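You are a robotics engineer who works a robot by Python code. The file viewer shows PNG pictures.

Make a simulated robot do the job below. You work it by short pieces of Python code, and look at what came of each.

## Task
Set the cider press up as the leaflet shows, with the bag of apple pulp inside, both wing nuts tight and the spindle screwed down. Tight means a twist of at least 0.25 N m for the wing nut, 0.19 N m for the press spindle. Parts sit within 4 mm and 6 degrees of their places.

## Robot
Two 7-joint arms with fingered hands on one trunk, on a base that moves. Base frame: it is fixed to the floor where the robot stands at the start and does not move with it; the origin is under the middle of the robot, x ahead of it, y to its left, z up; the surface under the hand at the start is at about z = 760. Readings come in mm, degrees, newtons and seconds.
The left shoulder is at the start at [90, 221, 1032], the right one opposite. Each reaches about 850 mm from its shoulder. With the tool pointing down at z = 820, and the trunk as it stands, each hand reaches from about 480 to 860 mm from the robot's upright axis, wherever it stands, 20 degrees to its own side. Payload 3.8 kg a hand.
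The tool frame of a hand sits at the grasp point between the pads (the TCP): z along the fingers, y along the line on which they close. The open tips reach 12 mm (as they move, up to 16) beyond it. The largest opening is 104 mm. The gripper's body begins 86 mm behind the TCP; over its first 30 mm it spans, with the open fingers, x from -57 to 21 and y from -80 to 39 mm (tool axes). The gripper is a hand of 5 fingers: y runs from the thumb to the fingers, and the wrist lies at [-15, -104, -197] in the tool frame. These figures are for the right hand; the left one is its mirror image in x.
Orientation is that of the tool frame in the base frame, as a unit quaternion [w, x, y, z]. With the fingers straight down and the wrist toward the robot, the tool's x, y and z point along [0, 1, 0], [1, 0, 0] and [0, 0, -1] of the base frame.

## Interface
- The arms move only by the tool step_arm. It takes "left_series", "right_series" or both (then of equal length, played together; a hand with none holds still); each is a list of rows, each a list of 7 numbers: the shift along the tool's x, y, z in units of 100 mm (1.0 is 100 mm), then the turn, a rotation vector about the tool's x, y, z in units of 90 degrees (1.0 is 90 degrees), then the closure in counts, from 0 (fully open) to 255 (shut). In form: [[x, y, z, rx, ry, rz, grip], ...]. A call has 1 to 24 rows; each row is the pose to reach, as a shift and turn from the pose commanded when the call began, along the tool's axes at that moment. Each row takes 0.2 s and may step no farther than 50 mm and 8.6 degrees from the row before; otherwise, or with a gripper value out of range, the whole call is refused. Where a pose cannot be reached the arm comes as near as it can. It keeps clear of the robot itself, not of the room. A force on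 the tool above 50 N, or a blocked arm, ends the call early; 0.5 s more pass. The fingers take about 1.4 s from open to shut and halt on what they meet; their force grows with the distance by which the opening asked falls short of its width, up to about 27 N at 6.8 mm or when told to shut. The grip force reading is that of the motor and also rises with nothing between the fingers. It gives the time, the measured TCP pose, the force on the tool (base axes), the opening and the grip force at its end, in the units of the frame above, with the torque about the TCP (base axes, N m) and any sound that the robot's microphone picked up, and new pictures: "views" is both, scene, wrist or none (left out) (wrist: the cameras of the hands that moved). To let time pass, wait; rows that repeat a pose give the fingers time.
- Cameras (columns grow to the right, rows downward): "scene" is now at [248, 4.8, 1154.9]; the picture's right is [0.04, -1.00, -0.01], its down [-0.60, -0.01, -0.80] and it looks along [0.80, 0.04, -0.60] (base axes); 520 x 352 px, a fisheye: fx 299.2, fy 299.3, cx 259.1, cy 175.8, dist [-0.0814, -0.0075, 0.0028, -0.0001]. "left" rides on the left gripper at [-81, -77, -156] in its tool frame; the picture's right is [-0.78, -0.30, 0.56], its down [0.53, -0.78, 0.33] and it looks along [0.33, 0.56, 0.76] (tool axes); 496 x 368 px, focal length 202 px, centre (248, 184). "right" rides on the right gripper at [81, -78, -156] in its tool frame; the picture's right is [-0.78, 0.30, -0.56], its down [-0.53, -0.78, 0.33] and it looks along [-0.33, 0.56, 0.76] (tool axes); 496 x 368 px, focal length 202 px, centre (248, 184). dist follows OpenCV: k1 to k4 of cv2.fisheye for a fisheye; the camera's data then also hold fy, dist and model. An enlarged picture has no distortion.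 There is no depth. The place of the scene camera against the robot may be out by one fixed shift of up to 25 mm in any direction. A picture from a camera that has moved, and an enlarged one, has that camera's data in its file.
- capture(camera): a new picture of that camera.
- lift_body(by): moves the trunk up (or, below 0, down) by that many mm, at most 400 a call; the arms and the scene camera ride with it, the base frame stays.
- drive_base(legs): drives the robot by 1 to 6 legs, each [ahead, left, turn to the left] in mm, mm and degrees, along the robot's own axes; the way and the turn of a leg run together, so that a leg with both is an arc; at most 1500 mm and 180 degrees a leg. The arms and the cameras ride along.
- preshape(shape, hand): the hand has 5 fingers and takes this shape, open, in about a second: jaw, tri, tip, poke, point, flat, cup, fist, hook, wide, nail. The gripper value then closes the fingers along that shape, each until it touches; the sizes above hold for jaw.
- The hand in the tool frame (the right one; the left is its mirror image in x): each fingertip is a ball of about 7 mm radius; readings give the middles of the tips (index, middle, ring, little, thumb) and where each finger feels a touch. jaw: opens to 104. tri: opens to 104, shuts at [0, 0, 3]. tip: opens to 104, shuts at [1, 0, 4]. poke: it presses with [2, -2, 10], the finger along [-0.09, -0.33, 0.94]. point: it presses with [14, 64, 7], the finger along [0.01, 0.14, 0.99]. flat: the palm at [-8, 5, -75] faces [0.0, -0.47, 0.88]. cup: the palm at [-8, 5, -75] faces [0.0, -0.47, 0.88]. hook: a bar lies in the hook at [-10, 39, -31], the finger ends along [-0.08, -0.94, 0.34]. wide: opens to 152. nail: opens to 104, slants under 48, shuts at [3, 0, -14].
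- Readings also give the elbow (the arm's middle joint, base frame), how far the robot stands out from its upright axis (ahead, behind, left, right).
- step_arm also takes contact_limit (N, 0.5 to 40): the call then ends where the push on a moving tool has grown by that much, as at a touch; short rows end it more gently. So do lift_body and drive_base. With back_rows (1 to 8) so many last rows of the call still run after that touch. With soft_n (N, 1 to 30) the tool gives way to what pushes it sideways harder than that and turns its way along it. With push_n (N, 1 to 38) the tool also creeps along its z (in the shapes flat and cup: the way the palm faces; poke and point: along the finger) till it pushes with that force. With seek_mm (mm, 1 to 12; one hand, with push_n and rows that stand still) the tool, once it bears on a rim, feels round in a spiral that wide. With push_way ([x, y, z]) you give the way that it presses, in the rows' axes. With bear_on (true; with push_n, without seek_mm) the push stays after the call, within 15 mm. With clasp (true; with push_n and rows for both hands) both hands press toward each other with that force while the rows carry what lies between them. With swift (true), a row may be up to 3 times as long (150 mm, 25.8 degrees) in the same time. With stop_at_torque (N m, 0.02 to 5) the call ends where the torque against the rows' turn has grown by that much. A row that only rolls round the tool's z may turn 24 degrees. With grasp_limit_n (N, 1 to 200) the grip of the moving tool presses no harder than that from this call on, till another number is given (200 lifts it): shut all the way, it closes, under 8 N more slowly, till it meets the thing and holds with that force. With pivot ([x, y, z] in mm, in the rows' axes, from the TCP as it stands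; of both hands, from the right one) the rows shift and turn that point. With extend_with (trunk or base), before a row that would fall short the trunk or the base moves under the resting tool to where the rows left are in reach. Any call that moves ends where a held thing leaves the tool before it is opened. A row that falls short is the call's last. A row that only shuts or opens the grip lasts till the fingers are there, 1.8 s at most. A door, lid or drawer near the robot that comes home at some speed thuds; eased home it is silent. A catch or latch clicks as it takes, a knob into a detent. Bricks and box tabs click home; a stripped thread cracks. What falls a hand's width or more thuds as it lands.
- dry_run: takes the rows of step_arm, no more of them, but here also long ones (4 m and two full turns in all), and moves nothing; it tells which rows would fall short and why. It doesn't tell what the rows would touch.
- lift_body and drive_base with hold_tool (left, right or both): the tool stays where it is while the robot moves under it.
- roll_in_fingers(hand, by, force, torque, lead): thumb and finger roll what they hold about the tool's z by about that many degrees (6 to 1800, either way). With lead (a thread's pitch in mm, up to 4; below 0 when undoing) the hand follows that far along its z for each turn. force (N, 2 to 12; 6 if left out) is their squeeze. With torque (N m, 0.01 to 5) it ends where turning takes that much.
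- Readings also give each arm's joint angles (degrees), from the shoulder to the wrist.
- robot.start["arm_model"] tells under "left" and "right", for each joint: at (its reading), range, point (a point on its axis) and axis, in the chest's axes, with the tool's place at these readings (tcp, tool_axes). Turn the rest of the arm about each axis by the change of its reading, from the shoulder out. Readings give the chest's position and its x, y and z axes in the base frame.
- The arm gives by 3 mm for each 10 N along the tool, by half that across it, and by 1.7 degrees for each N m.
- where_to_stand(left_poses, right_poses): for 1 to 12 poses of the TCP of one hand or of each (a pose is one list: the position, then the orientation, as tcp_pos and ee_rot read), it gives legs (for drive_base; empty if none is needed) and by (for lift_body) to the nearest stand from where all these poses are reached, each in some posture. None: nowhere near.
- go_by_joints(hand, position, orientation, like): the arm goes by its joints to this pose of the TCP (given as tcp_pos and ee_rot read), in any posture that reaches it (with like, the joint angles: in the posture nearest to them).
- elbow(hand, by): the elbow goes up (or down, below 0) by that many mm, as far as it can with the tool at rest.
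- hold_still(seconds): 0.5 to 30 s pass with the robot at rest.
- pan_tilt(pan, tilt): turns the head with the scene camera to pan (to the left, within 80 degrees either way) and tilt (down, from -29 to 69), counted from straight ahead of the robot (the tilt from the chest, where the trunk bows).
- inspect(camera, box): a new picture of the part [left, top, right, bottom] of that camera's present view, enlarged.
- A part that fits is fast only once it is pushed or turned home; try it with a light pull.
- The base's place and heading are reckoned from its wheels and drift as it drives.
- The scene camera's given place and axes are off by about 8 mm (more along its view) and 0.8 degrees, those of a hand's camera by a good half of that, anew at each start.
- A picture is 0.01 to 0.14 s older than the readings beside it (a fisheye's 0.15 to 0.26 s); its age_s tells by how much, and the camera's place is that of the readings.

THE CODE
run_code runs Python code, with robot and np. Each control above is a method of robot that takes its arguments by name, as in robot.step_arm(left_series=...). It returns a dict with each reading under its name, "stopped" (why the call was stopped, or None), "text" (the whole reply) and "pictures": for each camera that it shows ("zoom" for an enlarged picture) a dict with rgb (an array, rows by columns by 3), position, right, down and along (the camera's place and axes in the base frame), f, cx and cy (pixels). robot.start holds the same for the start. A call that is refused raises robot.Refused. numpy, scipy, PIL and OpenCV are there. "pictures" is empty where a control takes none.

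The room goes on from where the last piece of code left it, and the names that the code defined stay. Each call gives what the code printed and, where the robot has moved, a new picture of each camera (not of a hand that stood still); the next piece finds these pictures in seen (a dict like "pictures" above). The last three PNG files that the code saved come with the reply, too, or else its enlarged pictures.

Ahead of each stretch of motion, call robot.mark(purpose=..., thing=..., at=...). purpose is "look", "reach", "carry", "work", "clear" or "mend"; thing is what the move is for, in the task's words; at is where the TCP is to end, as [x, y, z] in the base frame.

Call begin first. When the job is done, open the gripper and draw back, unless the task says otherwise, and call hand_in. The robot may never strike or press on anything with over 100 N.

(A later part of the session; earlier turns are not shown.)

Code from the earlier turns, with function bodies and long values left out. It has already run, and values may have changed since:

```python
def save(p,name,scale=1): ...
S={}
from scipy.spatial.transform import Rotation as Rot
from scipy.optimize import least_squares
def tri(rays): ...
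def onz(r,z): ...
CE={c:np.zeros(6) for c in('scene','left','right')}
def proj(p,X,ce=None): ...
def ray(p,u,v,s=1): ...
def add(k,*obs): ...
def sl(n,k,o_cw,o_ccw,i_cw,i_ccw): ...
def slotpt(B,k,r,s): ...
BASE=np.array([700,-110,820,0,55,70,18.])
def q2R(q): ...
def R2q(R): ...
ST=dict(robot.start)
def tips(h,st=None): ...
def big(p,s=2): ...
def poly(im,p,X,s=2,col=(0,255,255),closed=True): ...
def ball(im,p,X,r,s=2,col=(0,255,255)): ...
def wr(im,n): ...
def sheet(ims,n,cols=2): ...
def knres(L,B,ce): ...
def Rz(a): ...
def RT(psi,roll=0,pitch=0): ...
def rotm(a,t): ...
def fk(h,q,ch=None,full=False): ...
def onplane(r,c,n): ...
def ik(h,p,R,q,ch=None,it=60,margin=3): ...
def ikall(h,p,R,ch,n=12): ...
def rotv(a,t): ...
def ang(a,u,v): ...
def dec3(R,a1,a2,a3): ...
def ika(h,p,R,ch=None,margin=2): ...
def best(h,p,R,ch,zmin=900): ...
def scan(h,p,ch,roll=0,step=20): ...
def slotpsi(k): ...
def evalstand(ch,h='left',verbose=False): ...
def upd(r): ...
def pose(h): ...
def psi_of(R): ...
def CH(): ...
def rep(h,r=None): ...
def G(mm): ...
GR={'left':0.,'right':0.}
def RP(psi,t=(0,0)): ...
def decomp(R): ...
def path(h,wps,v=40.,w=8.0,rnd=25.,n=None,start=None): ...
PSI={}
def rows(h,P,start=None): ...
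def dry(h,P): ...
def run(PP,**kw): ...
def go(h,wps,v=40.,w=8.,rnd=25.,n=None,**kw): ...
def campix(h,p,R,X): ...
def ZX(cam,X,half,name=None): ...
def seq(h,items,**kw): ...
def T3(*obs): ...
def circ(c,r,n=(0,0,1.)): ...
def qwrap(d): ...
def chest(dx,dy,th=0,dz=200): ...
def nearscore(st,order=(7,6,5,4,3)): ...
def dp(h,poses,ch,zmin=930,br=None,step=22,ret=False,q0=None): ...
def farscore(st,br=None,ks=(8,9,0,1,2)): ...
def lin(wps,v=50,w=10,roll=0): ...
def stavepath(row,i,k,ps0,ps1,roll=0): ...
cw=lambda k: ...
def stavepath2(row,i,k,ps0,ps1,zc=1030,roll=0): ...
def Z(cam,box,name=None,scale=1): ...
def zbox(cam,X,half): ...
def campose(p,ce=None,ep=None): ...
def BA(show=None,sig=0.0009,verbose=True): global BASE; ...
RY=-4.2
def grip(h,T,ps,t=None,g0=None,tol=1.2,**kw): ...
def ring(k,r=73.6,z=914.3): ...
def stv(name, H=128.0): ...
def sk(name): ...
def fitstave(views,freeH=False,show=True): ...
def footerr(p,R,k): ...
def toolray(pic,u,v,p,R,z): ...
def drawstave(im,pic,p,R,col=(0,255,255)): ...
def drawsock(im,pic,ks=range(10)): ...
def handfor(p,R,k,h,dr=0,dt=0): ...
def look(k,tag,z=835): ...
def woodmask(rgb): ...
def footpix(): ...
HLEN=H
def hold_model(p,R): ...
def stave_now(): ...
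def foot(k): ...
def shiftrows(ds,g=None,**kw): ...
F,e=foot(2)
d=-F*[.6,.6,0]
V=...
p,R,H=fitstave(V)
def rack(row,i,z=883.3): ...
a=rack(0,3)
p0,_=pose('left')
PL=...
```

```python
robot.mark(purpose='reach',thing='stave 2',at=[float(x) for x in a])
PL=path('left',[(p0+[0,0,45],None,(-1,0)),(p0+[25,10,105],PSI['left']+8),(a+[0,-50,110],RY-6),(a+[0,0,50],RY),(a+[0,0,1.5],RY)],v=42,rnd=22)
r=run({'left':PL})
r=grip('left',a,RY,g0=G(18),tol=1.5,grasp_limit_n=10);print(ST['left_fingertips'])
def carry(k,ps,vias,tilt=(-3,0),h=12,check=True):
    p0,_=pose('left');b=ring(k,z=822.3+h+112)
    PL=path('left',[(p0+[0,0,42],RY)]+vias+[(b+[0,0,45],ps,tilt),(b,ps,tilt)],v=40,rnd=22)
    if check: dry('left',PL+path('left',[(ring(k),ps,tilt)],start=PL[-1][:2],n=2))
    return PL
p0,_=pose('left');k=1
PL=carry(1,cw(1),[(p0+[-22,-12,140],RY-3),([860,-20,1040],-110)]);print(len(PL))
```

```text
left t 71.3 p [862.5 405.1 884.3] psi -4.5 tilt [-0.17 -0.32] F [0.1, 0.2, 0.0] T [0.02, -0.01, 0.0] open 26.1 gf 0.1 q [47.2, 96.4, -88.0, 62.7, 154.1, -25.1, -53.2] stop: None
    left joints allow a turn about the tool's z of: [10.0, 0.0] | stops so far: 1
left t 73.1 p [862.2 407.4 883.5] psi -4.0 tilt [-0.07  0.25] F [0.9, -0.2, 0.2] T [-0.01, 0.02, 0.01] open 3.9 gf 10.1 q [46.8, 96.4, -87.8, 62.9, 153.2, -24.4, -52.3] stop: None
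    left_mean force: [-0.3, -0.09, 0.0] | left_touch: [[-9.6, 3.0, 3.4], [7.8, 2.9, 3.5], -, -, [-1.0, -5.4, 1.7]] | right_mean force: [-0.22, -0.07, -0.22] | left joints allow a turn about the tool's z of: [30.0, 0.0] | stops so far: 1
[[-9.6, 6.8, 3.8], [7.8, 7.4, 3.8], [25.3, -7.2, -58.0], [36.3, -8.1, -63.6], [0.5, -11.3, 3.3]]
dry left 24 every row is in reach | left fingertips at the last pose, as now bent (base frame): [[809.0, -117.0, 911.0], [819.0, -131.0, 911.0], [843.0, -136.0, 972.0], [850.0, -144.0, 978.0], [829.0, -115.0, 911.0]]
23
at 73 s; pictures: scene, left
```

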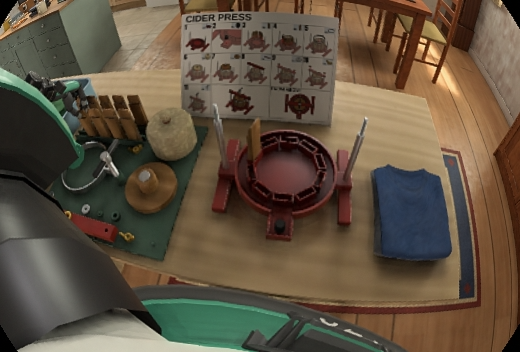

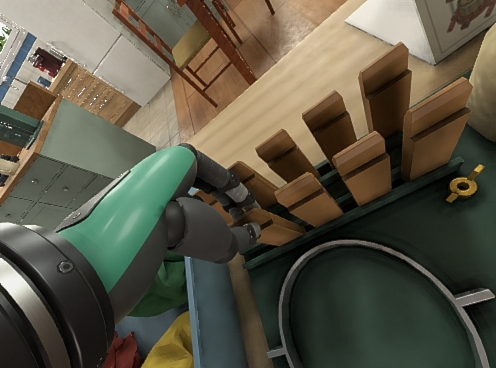

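```python
def radtan(k):
    a=BASE[3]+np.radians(36*k);return np.array([np.cos(a),np.sin(a),0]),np.array([-np.sin(a),np.cos(a),0])
def carry(k,ps,vias,tilt=(-3,0),h=10,dt=0,check=True,out=14):
    p0,_=pose('left');rad,tan=radtan(k);b=ring(k,z=822.3+h+112)+tan*dt
    PL=path('left',[(p0+[0,0,42],RY)]+vias+[(b+[0,0,45]+rad*out,ps,tilt),(b,ps,tilt)],v=40,rnd=22)
    if check: dry('left',PL+path('left',[(ring(k),ps,tilt)],start=PL[-1][:2],n=2))
    return PL
def look(k,tag,hl=52,hs=30):
    S[tag+'l']=ZX('left',ring(k,z=872),hl,'a.png');S[tag+'s']=ZX('scene',ring(k,z=868),hs,'b.png')
PL=carry(1,cw(1),[(p0+[-22,-12,140],RY-3),([865,-20,1035],-110)],dt=-3,check=False)
robot.mark(purpose='carry',thing='stave 2',at=[float(x) for x in ring(1)])
r=run({'left':PL});print(ST['left_fingertips']);look(1,'k1')
```

```text
left t 78.2 p [ 823.7 -123.9  945.9] psi -145.8 tilt [-2.98 -0.24] F [0.8, -0.3, 0.4] T [0.0, 0.01, 0.01] open 4.3 gf 9.6 q [61.7, 40.8, -56.4, 64.6, 103.0, -101.0, -102.1] stop: None
    left_touch: [[-7.7, 2.4, 4.3], [9.1, 1.9, 4.0], -, -, [0.4, -4.5, 3.5]] | left joints allow a turn about the tool's z of: [80.0, -250.0] | stops so far: 1
[[-7.2, 7.6, 3.9], [9.2, 7.5, 4.2], [25.3, -3.8, -65.3], [36.7, -5.4, -70.7], [-0.5, -10.1, 1.8]]
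at 78 s; pictures: scene, left, a.png, b.png
```

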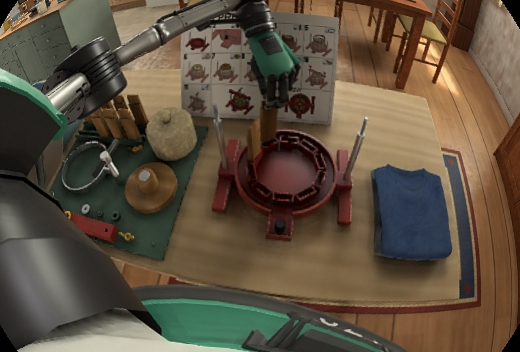

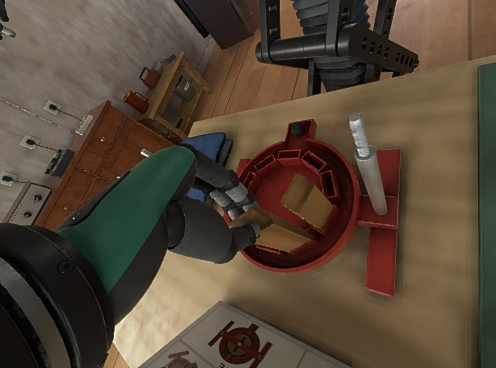

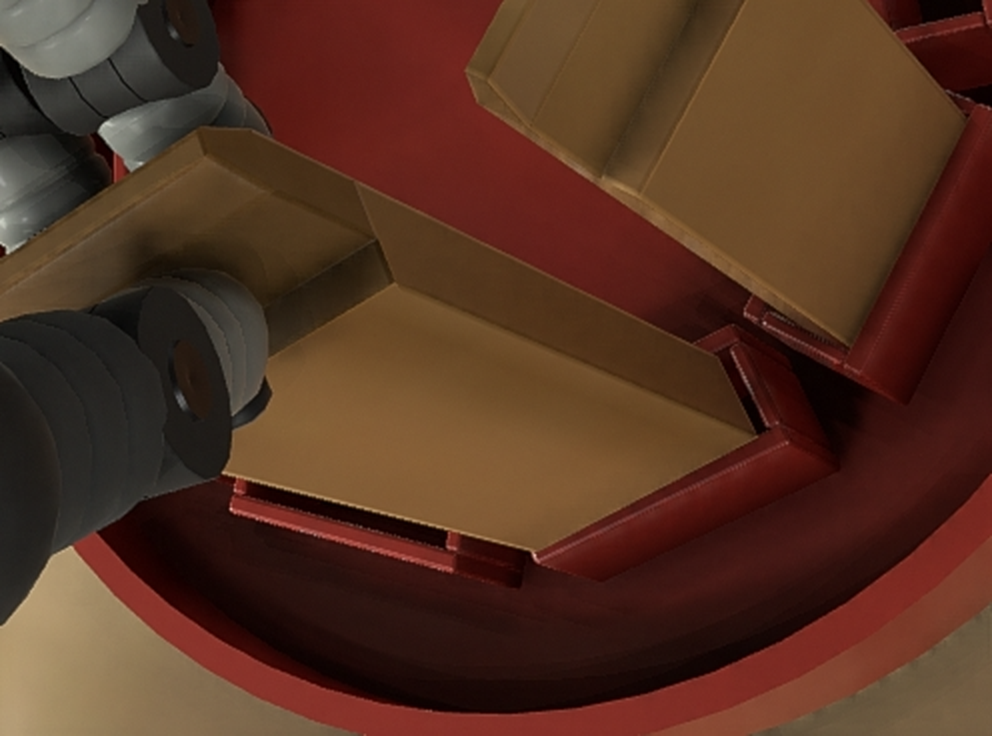

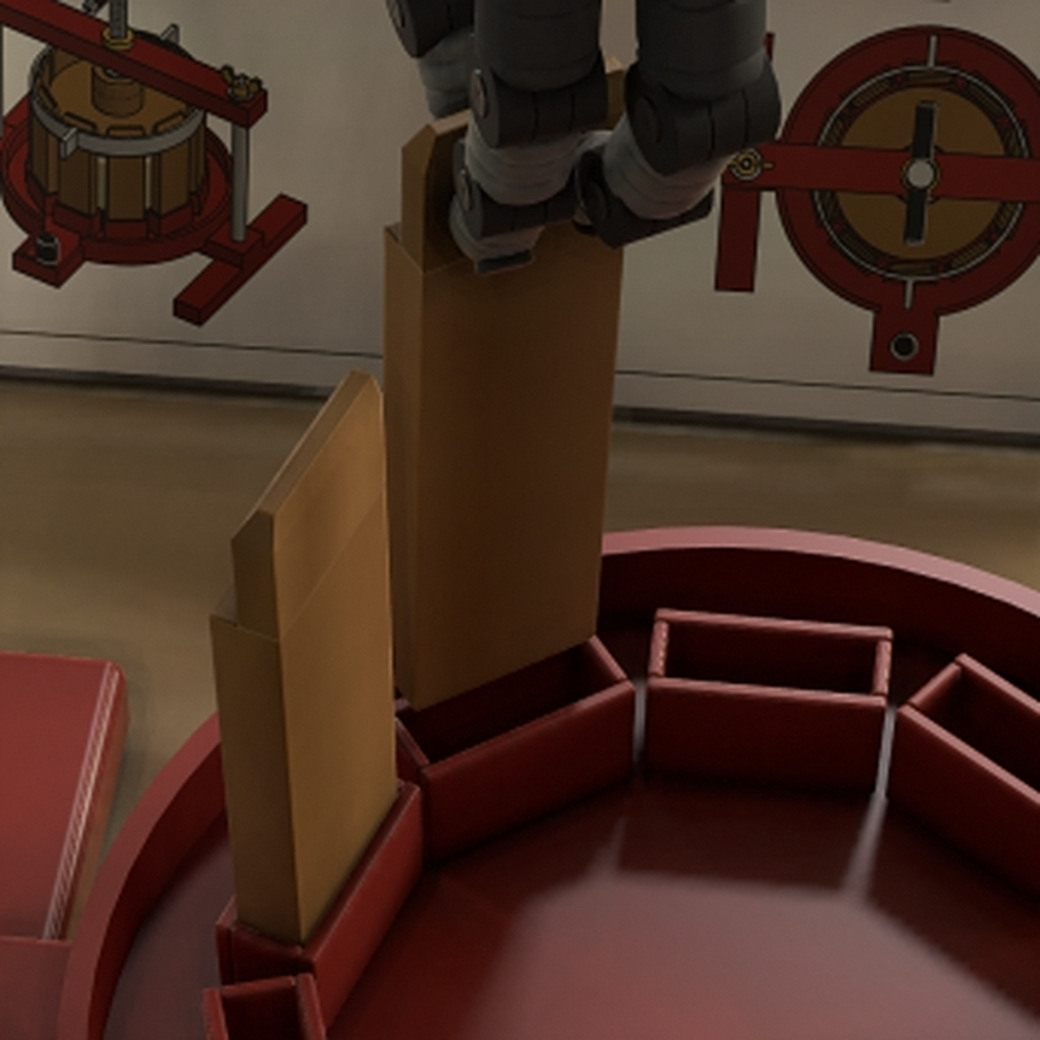

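```python
def align(V,k,h=2.5):
    p,R,H=fitstave(V);footerr(p,R,k);hold_model(p,R)
    pn,ps,t=handfor(p,R,k,h);r=go('left',[(pn,ps,t)],n=4);print('foot',foot(k)[1]);footerr(*stave_now(),k)
V=[(S['k1l'],{'bo-':(756,436),'bi-':(717,356),'bo+':(531,551),'so-':(394,282),'si-':(357,182),'ti-':(201,128)},{'1i+':(735,323),'1o+':(787,425),'1o-':(537,564),'2i-':(743,313),'2o-':(857,372),'0o-':(229,510),'0o+':(455,573)}),
(S['k1s'],{'bi-':(416,711),'bi+':(595,636),'so-':(385,227),'si-':(423,271),'ti-':(438,137)},{'1i-':(635,684),'1i+':(423,775),'0o+':(658,608),'0o-':(893,629),'0i+':(647,680),'0i-':(887,698),'2i-':(421,789)})]
p,R,H=fitstave(V,True);footerr(p,R,1)
align(V,1)
S['k1m']=ZX('left',ring(1,z=825),41,'a.png')
```

```text
stave in tool: off [-0.16 -3.53  1.89] rot [ 2.41 -1.81 -0.47] H 123.3 rms 1.40 max 6.6
foot radial 3.76 tang 1.04 height 9.7 rot [-0.57 -2.06 -0.47]
stave in tool: off [-0.11 -3.54  2.06] rot [ 2.41 -1.88 -0.36] H 122.9 rms 1.40 max 6.6
foot radial 3.76 tang 1.12 height 9.5 rot [-0.57 -2.13 -0.36]
left t 79.4 p [ 816.8 -125.3  937.4] psi -146.2 tilt [-2.46  1.96] F [-0.1, 0.6, 0.5] T [-0.02, 0.01, 0.01] open 3.6 gf 9.8 q [59.4, 42.6, -55.7, 68.4, 103.0, -98.3, -102.7] stop: None
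    left_touch: [[-8.0, 1.8, 4.4], [8.6, 1.3, 3.5], -, -, [-0.3, -4.1, 2.8]] | left joints allow a turn about the tool's z of: [80.0, -250.0] | stops so far: 1
foot [-1.7  -0.58  1.01]
foot radial -1.70 tang -0.58 height 1.0 rot [-0.05  0.07 -0.06]
at 79 s; pictures: scene, left, a.png
```

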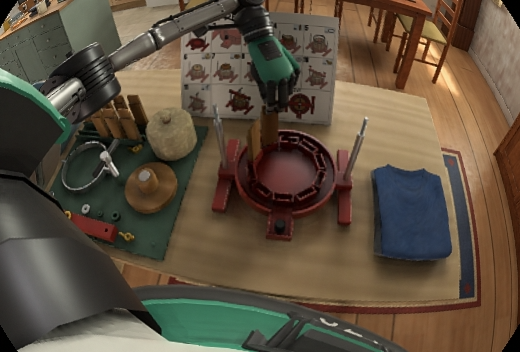

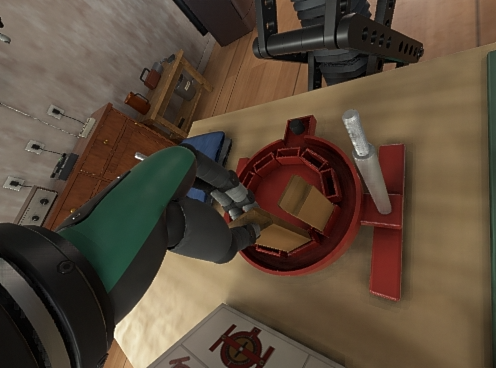

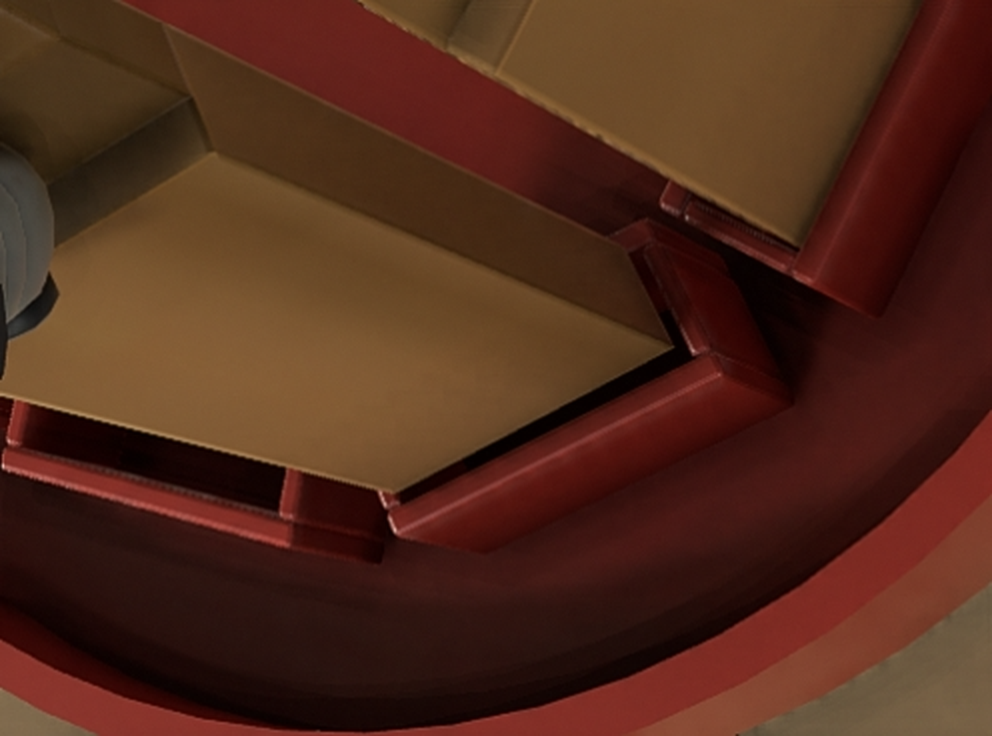

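```python
def nudge(k,gain=.75,h=1.8):
    F,e=foot(k);d=-F*[gain,gain,0]+[0,0,max(0,1.2-e[2])*.7 if e[2]<h else -(e[2]-h)*.5]
    r=shiftrows([d]*2);print('cmd',d,'got',foot(k)[0]-F,'foot',foot(k)[1]);return foot(k)[1]
def insert(k):
    F,e=foot(k);d=-F*[.5,.5,0];h=e[2]
    r=shiftrows([d+[0,0,-z] for z in(0.5,2,4.5,8,12,16,20,h+22.5,h+25.5,h+28)],contact_limit=3.5);e=foot(k)[1];print('foot',e);return e[2]<-19.5
def finish(k):
    e=foot(k)[1]
    for i in range(3):
        if abs(e[0])<.65 and abs(e[1])<.8: break
        e=nudge(k)
    else:
        if not(abs(e[0])<.65 and abs(e[1])<.8): return False
    return insert(k)
ok=finish(1);print(ok)
S['k1m']=ZX('left',ring(1,z=840),45,'a.png')
```

```text
left t 79.8 p [ 818.  -123.8  938.6] psi -146.2 tilt [-2.51  1.86] F [-0.5, -1.1, -0.1] T [0.0, -0.01, -0.01] open 3.6 gf 10.0 q [59.4, 42.7, -55.6, 68.5, 103.1, -98.4, -102.7] stop: None
    left_touch: [[-8.0, 2.3, 4.3], [7.8, 2.4, 4.3], -, -, [0.4, -5.3, 3.3]] | left joints allow a turn about the tool's z of: [80.0, -250.0] | stops so far: 1
cmd [0.81 1.08 0.13] got [1.   1.61 1.19] foot [0.03 0.19 2.2 ]
left t 82.3 p [ 817.7 -121.8  913.7] psi -146.1 tilt [-2.62  1.92] F [-0.1, 0.6, 0.7] T [-0.01, 0.01, 0.01] open 3.4 gf 10.0 q [57.6, 41.6, -55.9, 66.1, 101.7, -97.0, -105.2] stop: stopped in row 10 (left hand): the force on the tool changed by as much as was asked; the commanded pose now lies on the row's line, as far along as the tool got
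    left_touch: [[-7.9, 2.4, 4.3], [8.2, 2.5, 3.8], -, -, [-0.3, -5.1, 2.6]] | left joints allow a turn about the tool's z of: [80.0, -250.0] | stops so far: 1 | stopped in row 10 (left hand): the force on the tool changed by as much as was asked; the commanded pose now lies on the row's line, as far along as the tool got
foot [  0.7    1.92 -22.71]
True
at 82 s; pictures: scene, left, a.png
```

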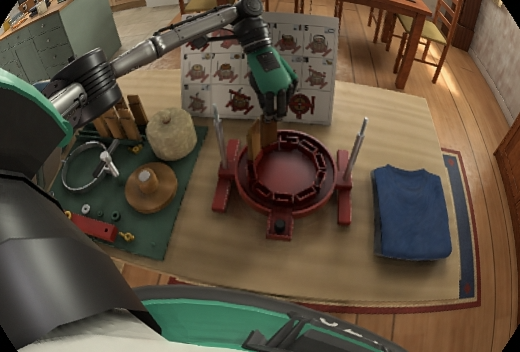

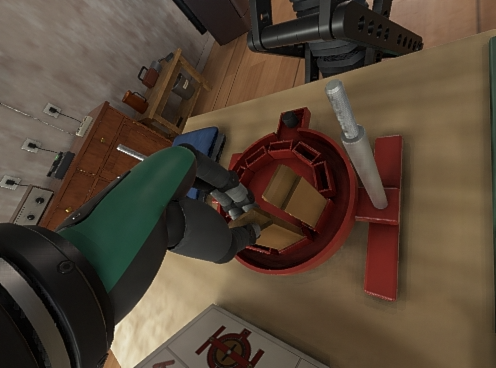

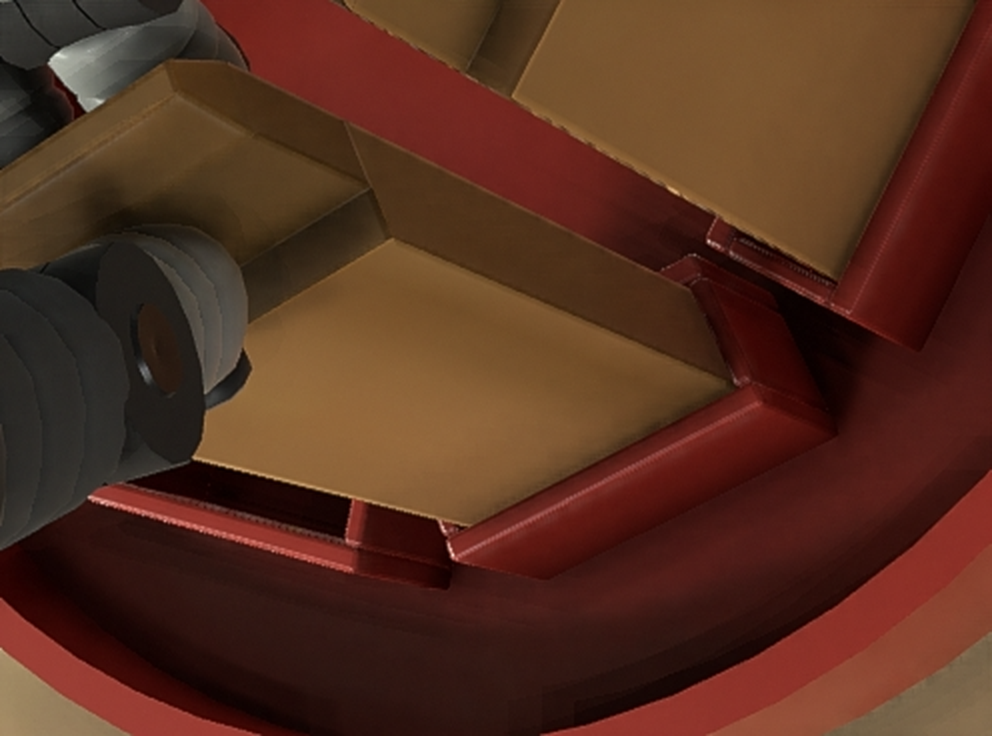

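```python
def release(thing):
    p0,_=pose('left');robot.mark(purpose='clear',thing=thing,at=[float(x) for x in p0+[0,0,60]])
    return shiftrows([[0,0,0]],g=G(26))
def fetch(a,thing,vias,n=None):
    p0,_=pose('left');ps,t=decomp(pose('left')[1])
    PL=path('left',[(p0+[0,0,48],None,t*.5)]+vias+[(a+[0,0,50],RY),(a+[0,0,2],RY)],v=42,rnd=22)
    r=dry('left',PL)
    if 'every row' not in r['text']: return False
    robot.mark(purpose='reach',thing=thing,at=[float(x) for x in a])
    r=run({'left':PL})
    if r['stopped'] or np.linalg.norm(pose('left')[0]-a)>7: return False
    r=grip('left',a,RY,g0=G(18),tol=1.5,grasp_limit_n=10);print(ST['left_fingertips']);return True
release('stave 2');p0,_=pose('left');a=rack(0,2)
ok=fetch(a,'stave 3',[(p0+[12,25,105],PSI['left']+16),(a+[0,-50,110],RY-10)])
p0,_=pose('left')
PL=carry(0,cw(0),[(p0+[-20,-12,140],RY-6),([872,-70,1035],-145)],tilt=(-2.5,1),dt=-3);print(len(PL))
```

```text
left t 84.0 p [ 817.5 -122.   913.5] psi -146.2 tilt [-2.51  1.86] F [0.1, -0.1, 0.0] T [0.04, -0.04, -0.03] open 26.0 gf 0.0 q [57.6, 41.6, -55.9, 66.1, 101.7, -96.9, -105.2] stop: None
    left_mean force: [0.1, -0.09, 0.1] | right_mean force: [0.02, -0.03, 0.08] | left joints allow a turn about the tool's z of: [80.0, -250.0] | stops so far: 1
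dry left 22 every row is in reach | left fingertips at the last pose, as now bent (base frame): [[879.0, 343.0, 881.0], [880.0, 359.0, 881.0], [854.0, 378.0, 941.0], [854.0, 390.0, 948.0], [838.0, 354.0, 882.0]]
left t 88.9 p [859.  353.5 884.2] psi -4.5 tilt [ 0.08 -0.08] F [0.1, 0.0, 0.9] T [-0.01, 0.03, 0.0] open 25.9 gf 0.0 q [32.9, 100.6, -74.9, 76.6, 142.4, -16.5, -37.9] stop: None
    left joints allow a turn about the tool's z of: [50.0, 0.0] | stops so far: 1
left t 89.6 p [859.2 353.  884. ] psi -3.9 tilt [-0.01 -0.16] F [0.3, 1.0, -0.8] T [0.0, 0.01, 0.01] open 11.4 gf 0.0 q [32.1, 100.7, -74.3, 76.9, 141.6, -16.0, -36.5] stop: None
    left joints allow a turn about the tool's z of: [60.0, 0.0] | stops so far: 1
[[-9.1, 10.1, 3.2], [8.6, 12.4, 4.6], [25.0, -6.8, -56.4], [35.9, -9.1, -61.8], [0.2, -15.0, 3.3]]
dry left 24 every row is in reach | left fingertips at the last pose, as now bent (base frame): [[822.0, -157.0, 910.0], [820.0, -174.0, 910.0], [840.0, -191.0, 970.0], [842.0, -202.0, 976.0], [847.0, -167.0, 910.0]]
27
at 90 s; pictures: scene, left
```

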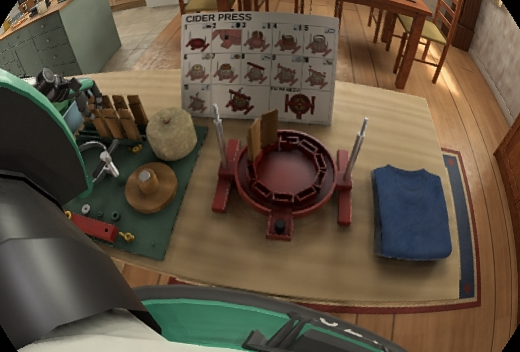

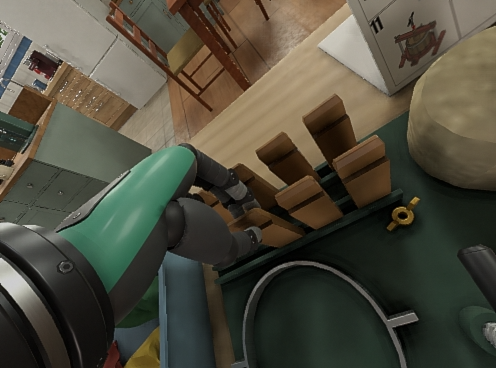

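```python
def grip(h,T,ps,t=None,g0=None,tol=1.2,**kw):
    p,R=pose(h);g0=GR[h] if g0 is None else g0
    if np.linalg.norm(p-T)>tol:
        row=rows(h,[(np.array(T,float),RP(ps,t if t is not None else(0,0)),g0)])[0];ser=[row,row,row[:6]+[255.]]
    else: ser=[[0,0,0,0,0,0,255.]]
    r=upd(robot.step_arm(**{h+'_series':ser},**kw));GR[h]=255.;rep(h,r);return r
def run(PP,**kw):
    n=len(next(iter(PP.values())))
    if 24<n<=40 and len(PP)==1 and not kw:
        (h,P),=PP.items();u=np.linspace(0,n,25)[1:];p0,R0_=pose(h);K=[(p0,R0_,GR[h],PSI.get(h,0))]+P;Q=[]
        for x in u:
            i=min(int(x),n-1);f=x-i;A,B=K[i],K[i+1]
            Q.append((A[0]*(1-f)+B[0]*f,A[1]@Rot.from_rotvec(f*Rot.from_matrix(A[1].T@B[1]).as_rotvec()).as_matrix(),A[2]*(1-f)+B[2]*f,B[3]))
        if n<=31: PP={h:Q};n=24;kw=dict(swift=True)
    nc=int(np.ceil(n/24));m=int(np.ceil(n/nc))
    for i in range(0,n,m):
        r=upd(robot.step_arm(**{h+'_series':rows(h,P[i:i+m]) for h,P in PP.items()},**kw))
        for h,P in PP.items():
            q=P[i:i+m][-1];GR[h]=q[2];PSI[h]=q[3]
        if r['stopped']: break
    for h in PP: rep(h,r)
    return r
r=shiftrows([[0,0,0]],g=255.);print(ST['left_fingertips'])
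if ST['left_grip_force']>6:
    p0,_=pose('left')
    PL=carry(0,cw(0),[(p0+[-20,-12,140],RY-6),([872,-70,1035],-145)],tilt=(-2.5,1),dt=-3,check=False)
    robot.mark(purpose='carry',thing='stave 3',at=[float(x) for x in ring(0)])
    r=run({'left':PL});print(ST['left_fingertips']);look(0,'k0')
```

```text
left t 90.5 p [859.3 353.1 883.8] psi -3.9 tilt [-0.01 -0.16] F [-0.3, -0.5, 0.1] T [0.0, 0.01, 0.0] open 3.7 gf 10.1 q [32.1, 100.7, -74.3, 76.9, 141.6, -16.0, -36.5] stop: None
    left_mean force: [-0.1, -0.14, 0.34] | left_touch: [[-8.9, 0.8, 3.8], [9.0, 0.7, 3.9], -, -, [0.2, -6.0, 1.1]] | right_mean force: [-0.02, 0.25, 0.09] | left joints allow a turn about the tool's z of: [60.0, 0.0] | stops so far: 1
[[-9.4, 6.1, 4.4], [8.9, 5.9, 3.5], [25.1, -6.6, -59.0], [36.0, -8.1, -65.1], [0.2, -12.4, 2.1]]
left t 95.8 p [ 829.1 -171.2  942.5] psi 178.2 tilt [-2.42  0.85] F [0.3, -0.1, -0.4] T [0.0, -0.02, 0.02] open 2.8 gf 10.4 q [77.8, 21.2, -80.4, 40.4, 104.3, -111.8, -137.2] stop: None
    left_touch: [[-8.2, 0.7, 4.5], [9.3, 1.7, 3.6], -, -, [0.2, -6.8, 3.5]] | left joints allow a turn about the tool's z of: [40.0, -290.0] | stops so far: 1
[[-8.4, 4.5, 3.8], [7.9, 6.5, 4.3], [25.6, -5.1, -66.1], [37.2, -4.5, -70.3], [0.0, -10.8, 2.7]]
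at 96 s; pictures: scene, left, a.png, b.png
```

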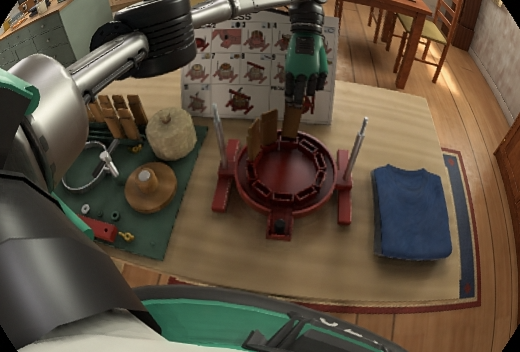

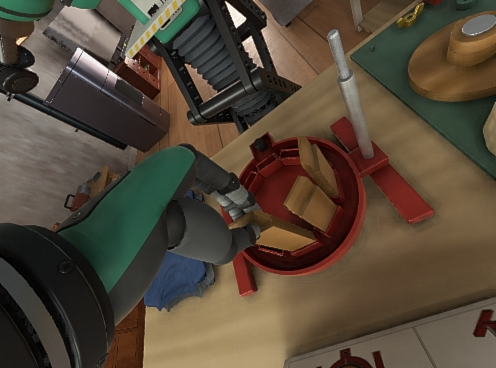

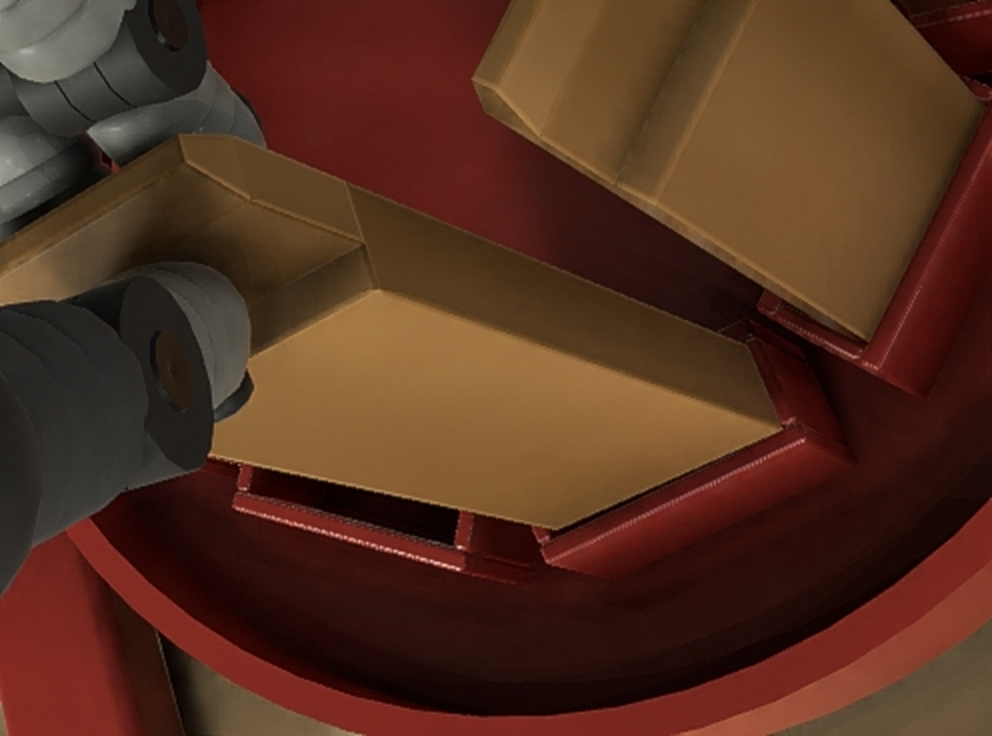

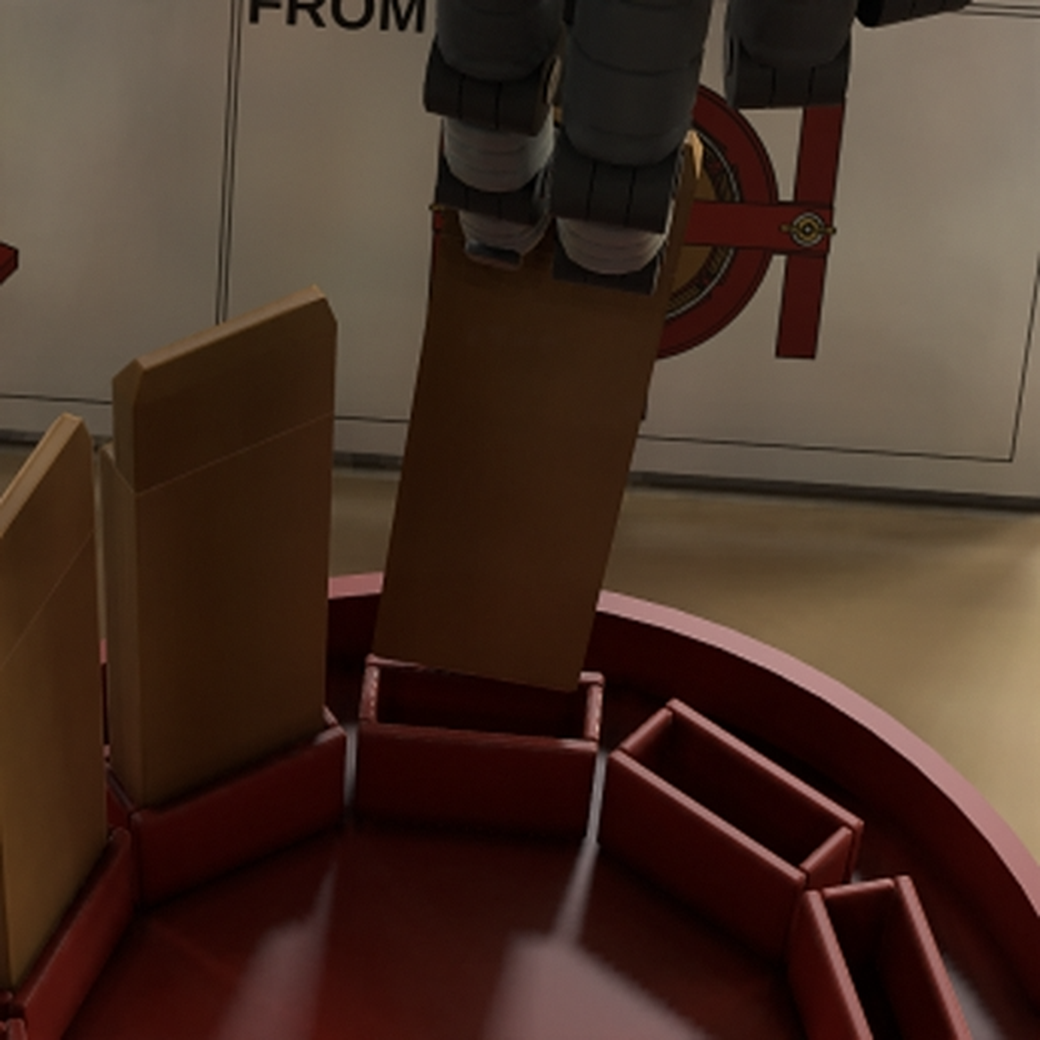

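```python
V=[(S['k0l'],{'bo-':(781,428),'bi-':(746,345),'bo+':(556,529),'so-':(377,289),'si-':(345,181),'ti-':(177,134)},{'0i+':(748,318),'0o+':(805,432),'0o-':(546,563),'1i-':(757,308),'1o-':(874,374),'9o-':(233,506),'9o+':(464,570)}),
(S['k0s'],{'bi-':(374,654),'bi+':(578,693)},{'0o-':(605,675),'0i+':(359,724),'0i-':(599,743),'9o+':(672,699),'9o-':(864,824),'9i+':(611,754),'9i-':(803,881),'1i-':(346,730)})]
align(V,0,h=3.2)
S['k0m']=ZX('left',ring(0,z=825),41,'a.png')
```

```text
stave in tool: off [-0.95 -5.66 -1.42] rot [ 2.89 -4.88  2.7 ] H 122.9 rms 1.45 max 5.5
foot radial 2.80 tang 3.03 height 9.8 rot [ 0.49 -3.97  2.66]
left t 97.0 p [ 829.2 -165.9  939.4] psi -179.4 tilt [-2.78  4.69] F [-0.3, 0.7, 2.2] T [0.01, -0.05, -0.02] open 3.8 gf 9.8 q [76.1, 25.2, -78.0, 44.2, 106.2, -109.5, -136.7] stop: None
    left_touch: [[-7.4, 1.1, 4.3], [8.2, 1.0, 3.5], -, -, [-0.8, -6.2, 2.1]] | left joints allow a turn about the tool's z of: [40.0, -290.0] | stops so far: 1
foot [1.96 1.32 6.3 ]
foot radial 1.96 tang 1.32 height 6.3 rot [ 0.21 -0.13  0.07]
at 97 s; pictures: scene, left, a.png
```

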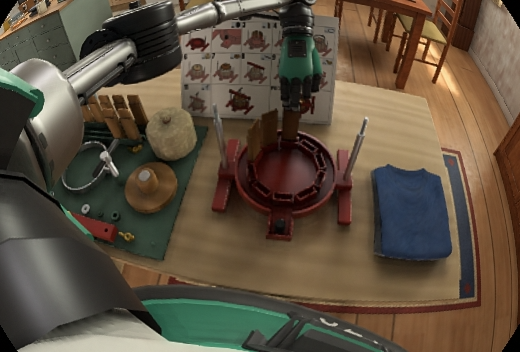

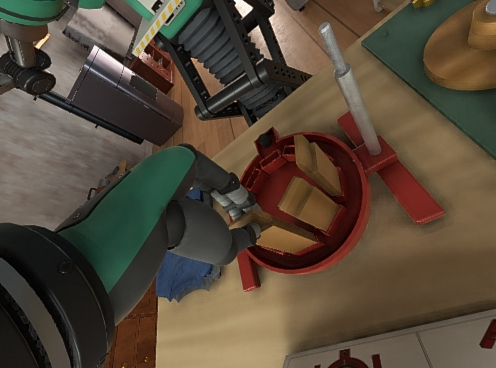

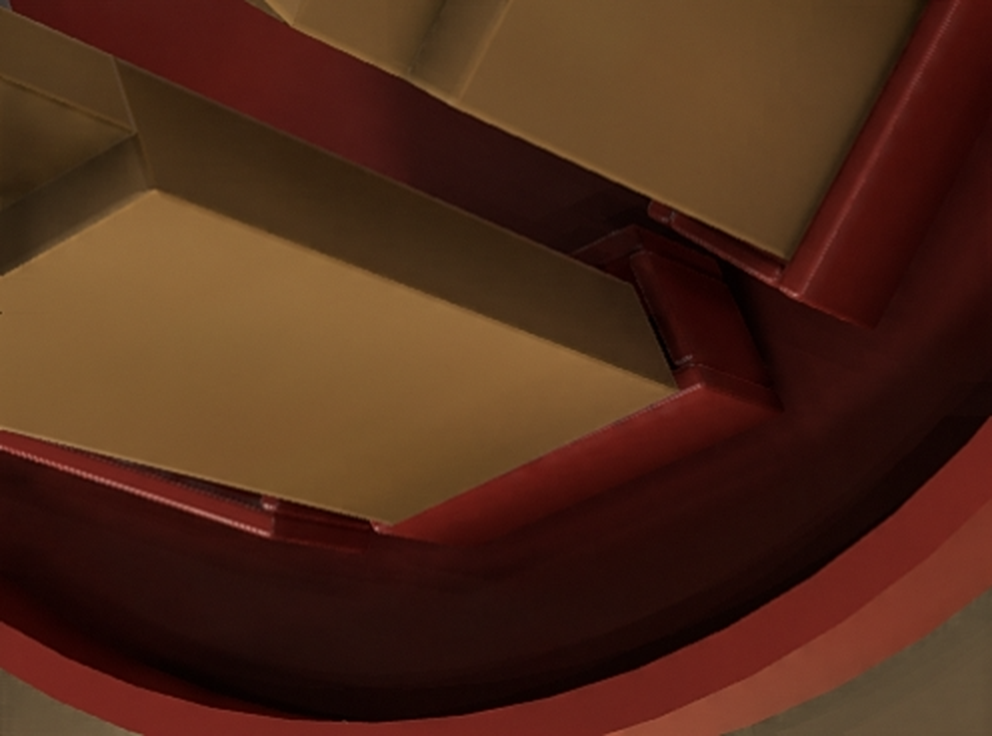

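```python
look(0,'k0b');print(ST['left_fingertips'])
```

```text
[[-8.4, 4.5, 3.8], [7.7, 6.2, 3.8], [25.6, -5.1, -66.1], [37.2, -4.5, -70.3], [0.0, -10.8, 2.7]]
at 97 s; pictures: a.png, b.png
```

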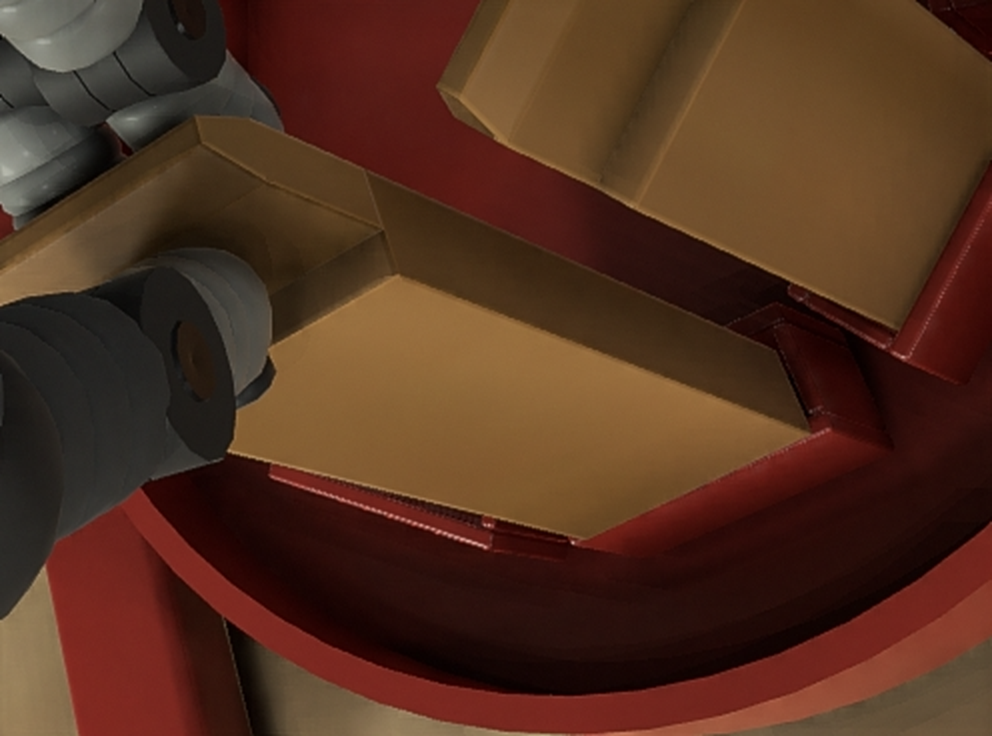

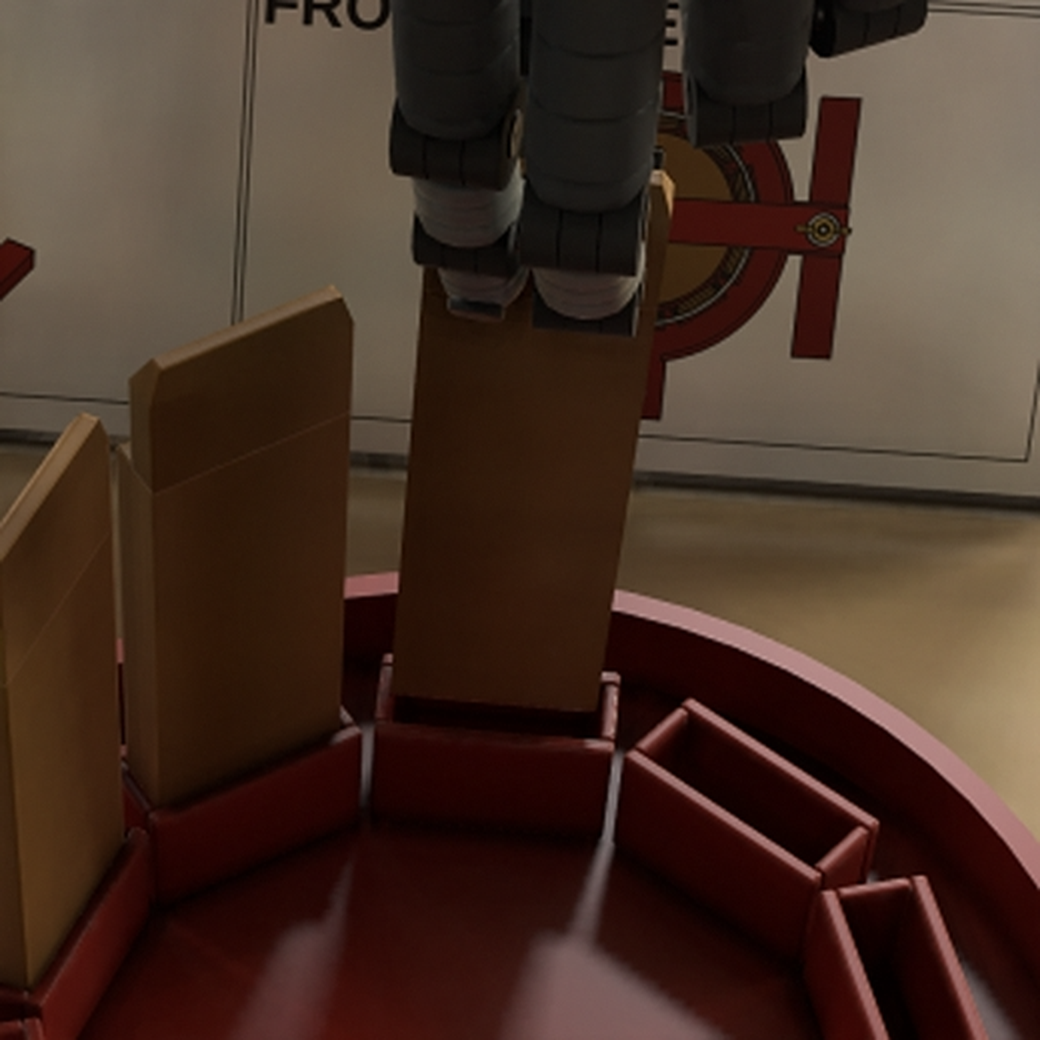

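```python
V=[(S['k0bl'],{'bo-':(811,434),'bi-':(775,351),'bo+':(585,540),'so-':(398,275),'si-':(365,168),'ti-':(195,116)},{'0i+':(778,303),'0o+':(831,429),'0o-':(573,545),'1i-':(786,291),'1o-':(906,360),'9o-':(269,476),'9o+':(491,549)}),
(S['k0bs'],{'bi-':(393,695),'bi+':(597,711)},{'0o-':(621,675),'0i+':(375,724),'0i-':(615,743),'9o+':(688,699),'9o-':(880,824),'9i+':(627,754),'9i-':(819,881),'1i-':(362,730)})]
p,R,H=fitstave(V);footerr(p,R,0)
p,R,H=fitstave(V,True);footerr(p,R,0)
```

```text
stave in tool: off [-0.24 -3.67  2.74] rot [ 4.82 -5.01  1.93] H 122.9 rms 1.00 max 3.6
foot radial 3.51 tang 0.62 height 2.5 rot [ 2.11 -0.33 -0.77]
stave in tool: off [-0.09 -3.49  3.15] rot [ 4.93 -5.11  1.93] H 122.5 rms 1.00 max 3.6
foot radial 3.53 tang 0.63 height 2.1 rot [ 2.21 -0.43 -0.78]
at 97 s; pictures: none, as the robot has not moved
```

```python
def fitstave(views,freeH=False,show=True):
    p0,Rh=pose('left');n=len(views)
    def un(x): return p0+Rh@x[:3],Rh@Rot.from_rotvec(x[3:6]).as_matrix(),(HLEN+x[6] if freeH else HLEN)
    def f(x):
        p,R,H=un(x);r=[(x[:3]-[0,-2.8,1.8])/[3,1.2,.8],x[3:6]/.15,[x[6]/3]]
        for i,(pic,a,b) in enumerate(views):
            d=x[7+6*i:13+6*i];ce=CE[pic['cam']]+d;r+=[d[:3]/.8,d[3:]/.002]
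            X=np.array([p+R@stv(k,H) for k in a]+[sk(k) for k in b]);uv=np.array(list(a.values())+list(b.values()))/2
            e=(proj(pic,X,ce)-uv)/0.9
            if pic['cam']!='left': e[:len(a)]*=WS
            e=e/(1+(e**2).sum(1,keepdims=True)/6)**.25;r.append(e.ravel())
        return np.concatenate(r)
    o=least_squares(f,np.zeros(7+6*n),x_scale=np.r_[1,1,1,.01,.01,.01,1,np.tile([1,1,1,.002,.002,.002],n)])
    p,R,H=un(o.x)
    if show: print('stave in tool: off',o.x[:3],'rot',np.degrees(o.x[3:6]),'H %.1f'%H,'rms %.2f max %.1f'%(np.sqrt(np.mean(o.fun**2)),np.abs(o.fun).max()))
    return p,R,H
WS=1.
align(V,0,h=2.8);ok=finish(0);print(ok)
S['k0m']=ZX('left',ring(0,z=840),45,'a.png')
```

```text
stave in tool: off [-0.27 -3.66  2.55] rot [ 4.82 -5.    1.95] H 122.9 rms 0.87 max 2.8
foot radial 3.50 tang 0.65 height 2.7 rot [ 2.1  -0.32 -0.76]
left t 98.1 p [ 831.4 -164.2  938.9] psi 179.7 tilt [-5.18  5.04] F [-1.1, 0.6, 2.8] T [0.02, -0.03, -0.03] open 3.8 gf 10.2 q [76.6, 21.9, -78.2, 37.0, 106.2, -112.3, -140.8] stop: None
    left_touch: [[-8.1, 0.9, 3.3], [7.7, 1.0, 2.8], -, -, [-0.8, -6.4, 3.0]] | left joints allow a turn about the tool's z of: [30.0, -290.0] | stops so far: 1
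foot [0.87 1.41 1.83]
foot radial 0.87 tang 1.41 height 1.8 rot [-0.28  0.12  0.14]
left t 98.8 p [ 830.8 -165.9  939.6] psi 179.6 tilt [-5.17  5.04] F [0.1, 1.2, 3.4] T [0.02, -0.01, -0.02] open 3.8 gf 9.4 q [76.5, 22.0, -78.1, 37.5, 106.3, -112.2, -140.4] stop: None
    left_touch: [[-7.6, 0.4, 4.7], [7.7, 2.3, 3.1], -, -, [-1.8, -6.1, 3.4]] | left joints allow a turn about the tool's z of: [30.0, -290.0] | stops so far: 1
cmd [-0.69 -1.03 -0.02] got [-0.59 -1.71  0.7 ] foot [ 0.35 -0.32  2.53]
left t 100.1 p [ 829.5 -166.4  939.1] psi 179.7 tilt [-5.18  5.04] F [-0.3, 0.4, 0.6] T [-0.02, 0.02, -0.01] open 4.1 gf 9.8 q [76.3, 22.1, -77.8, 38.0, 106.1, -112.2, -140.0] stop: stopped in row 4 (left hand): the force on the tool changed by as much as was asked; the commanded pose now lies on the row's line, as far along as the tool got
    left_touch: [[-8.2, 1.4, 3.4], [8.4, 2.3, 2.9], -, -, [-0.7, -6.3, 3.3]] | left joints allow a turn about the tool's z of: [40.0, -290.0] | stops so far: 1 | stopped in row 4 (left hand): the force on the tool changed by as much as was asked; the commanded pose now lies on the row's line, as far along as the tool got
foot [-0.95 -0.85  2.03]
False
at 100 s; pictures: scene, a.png
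```

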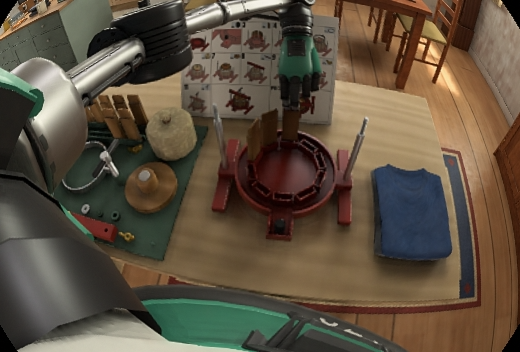

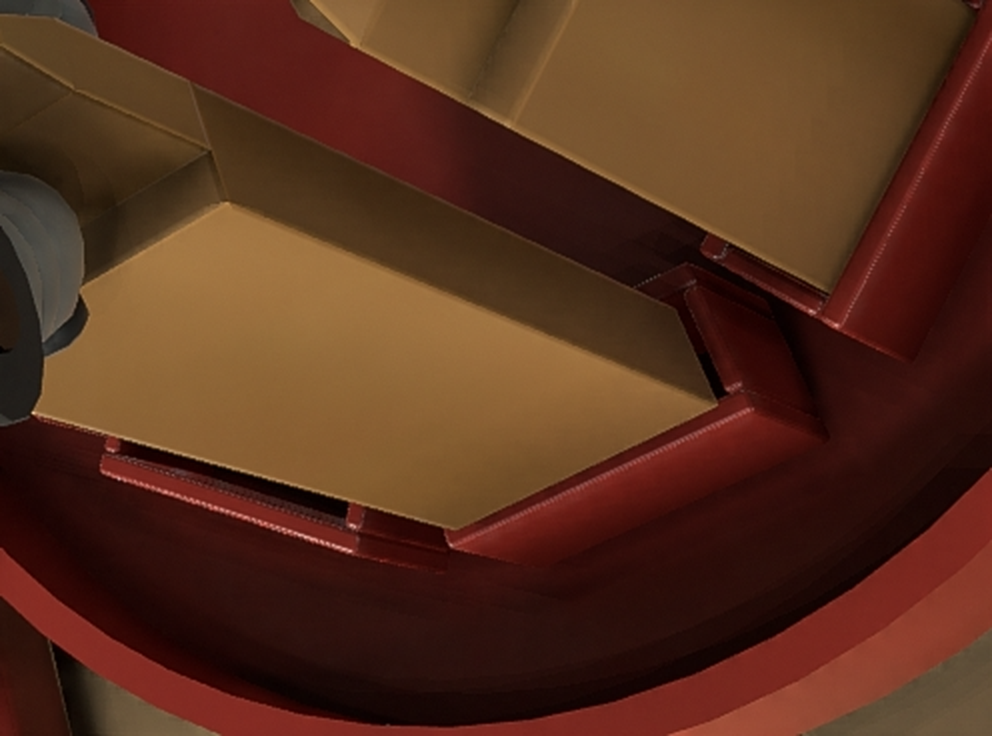

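```python
look(0,'k0c')
```

```text
at 100 s; pictures: a.png, b.png
```

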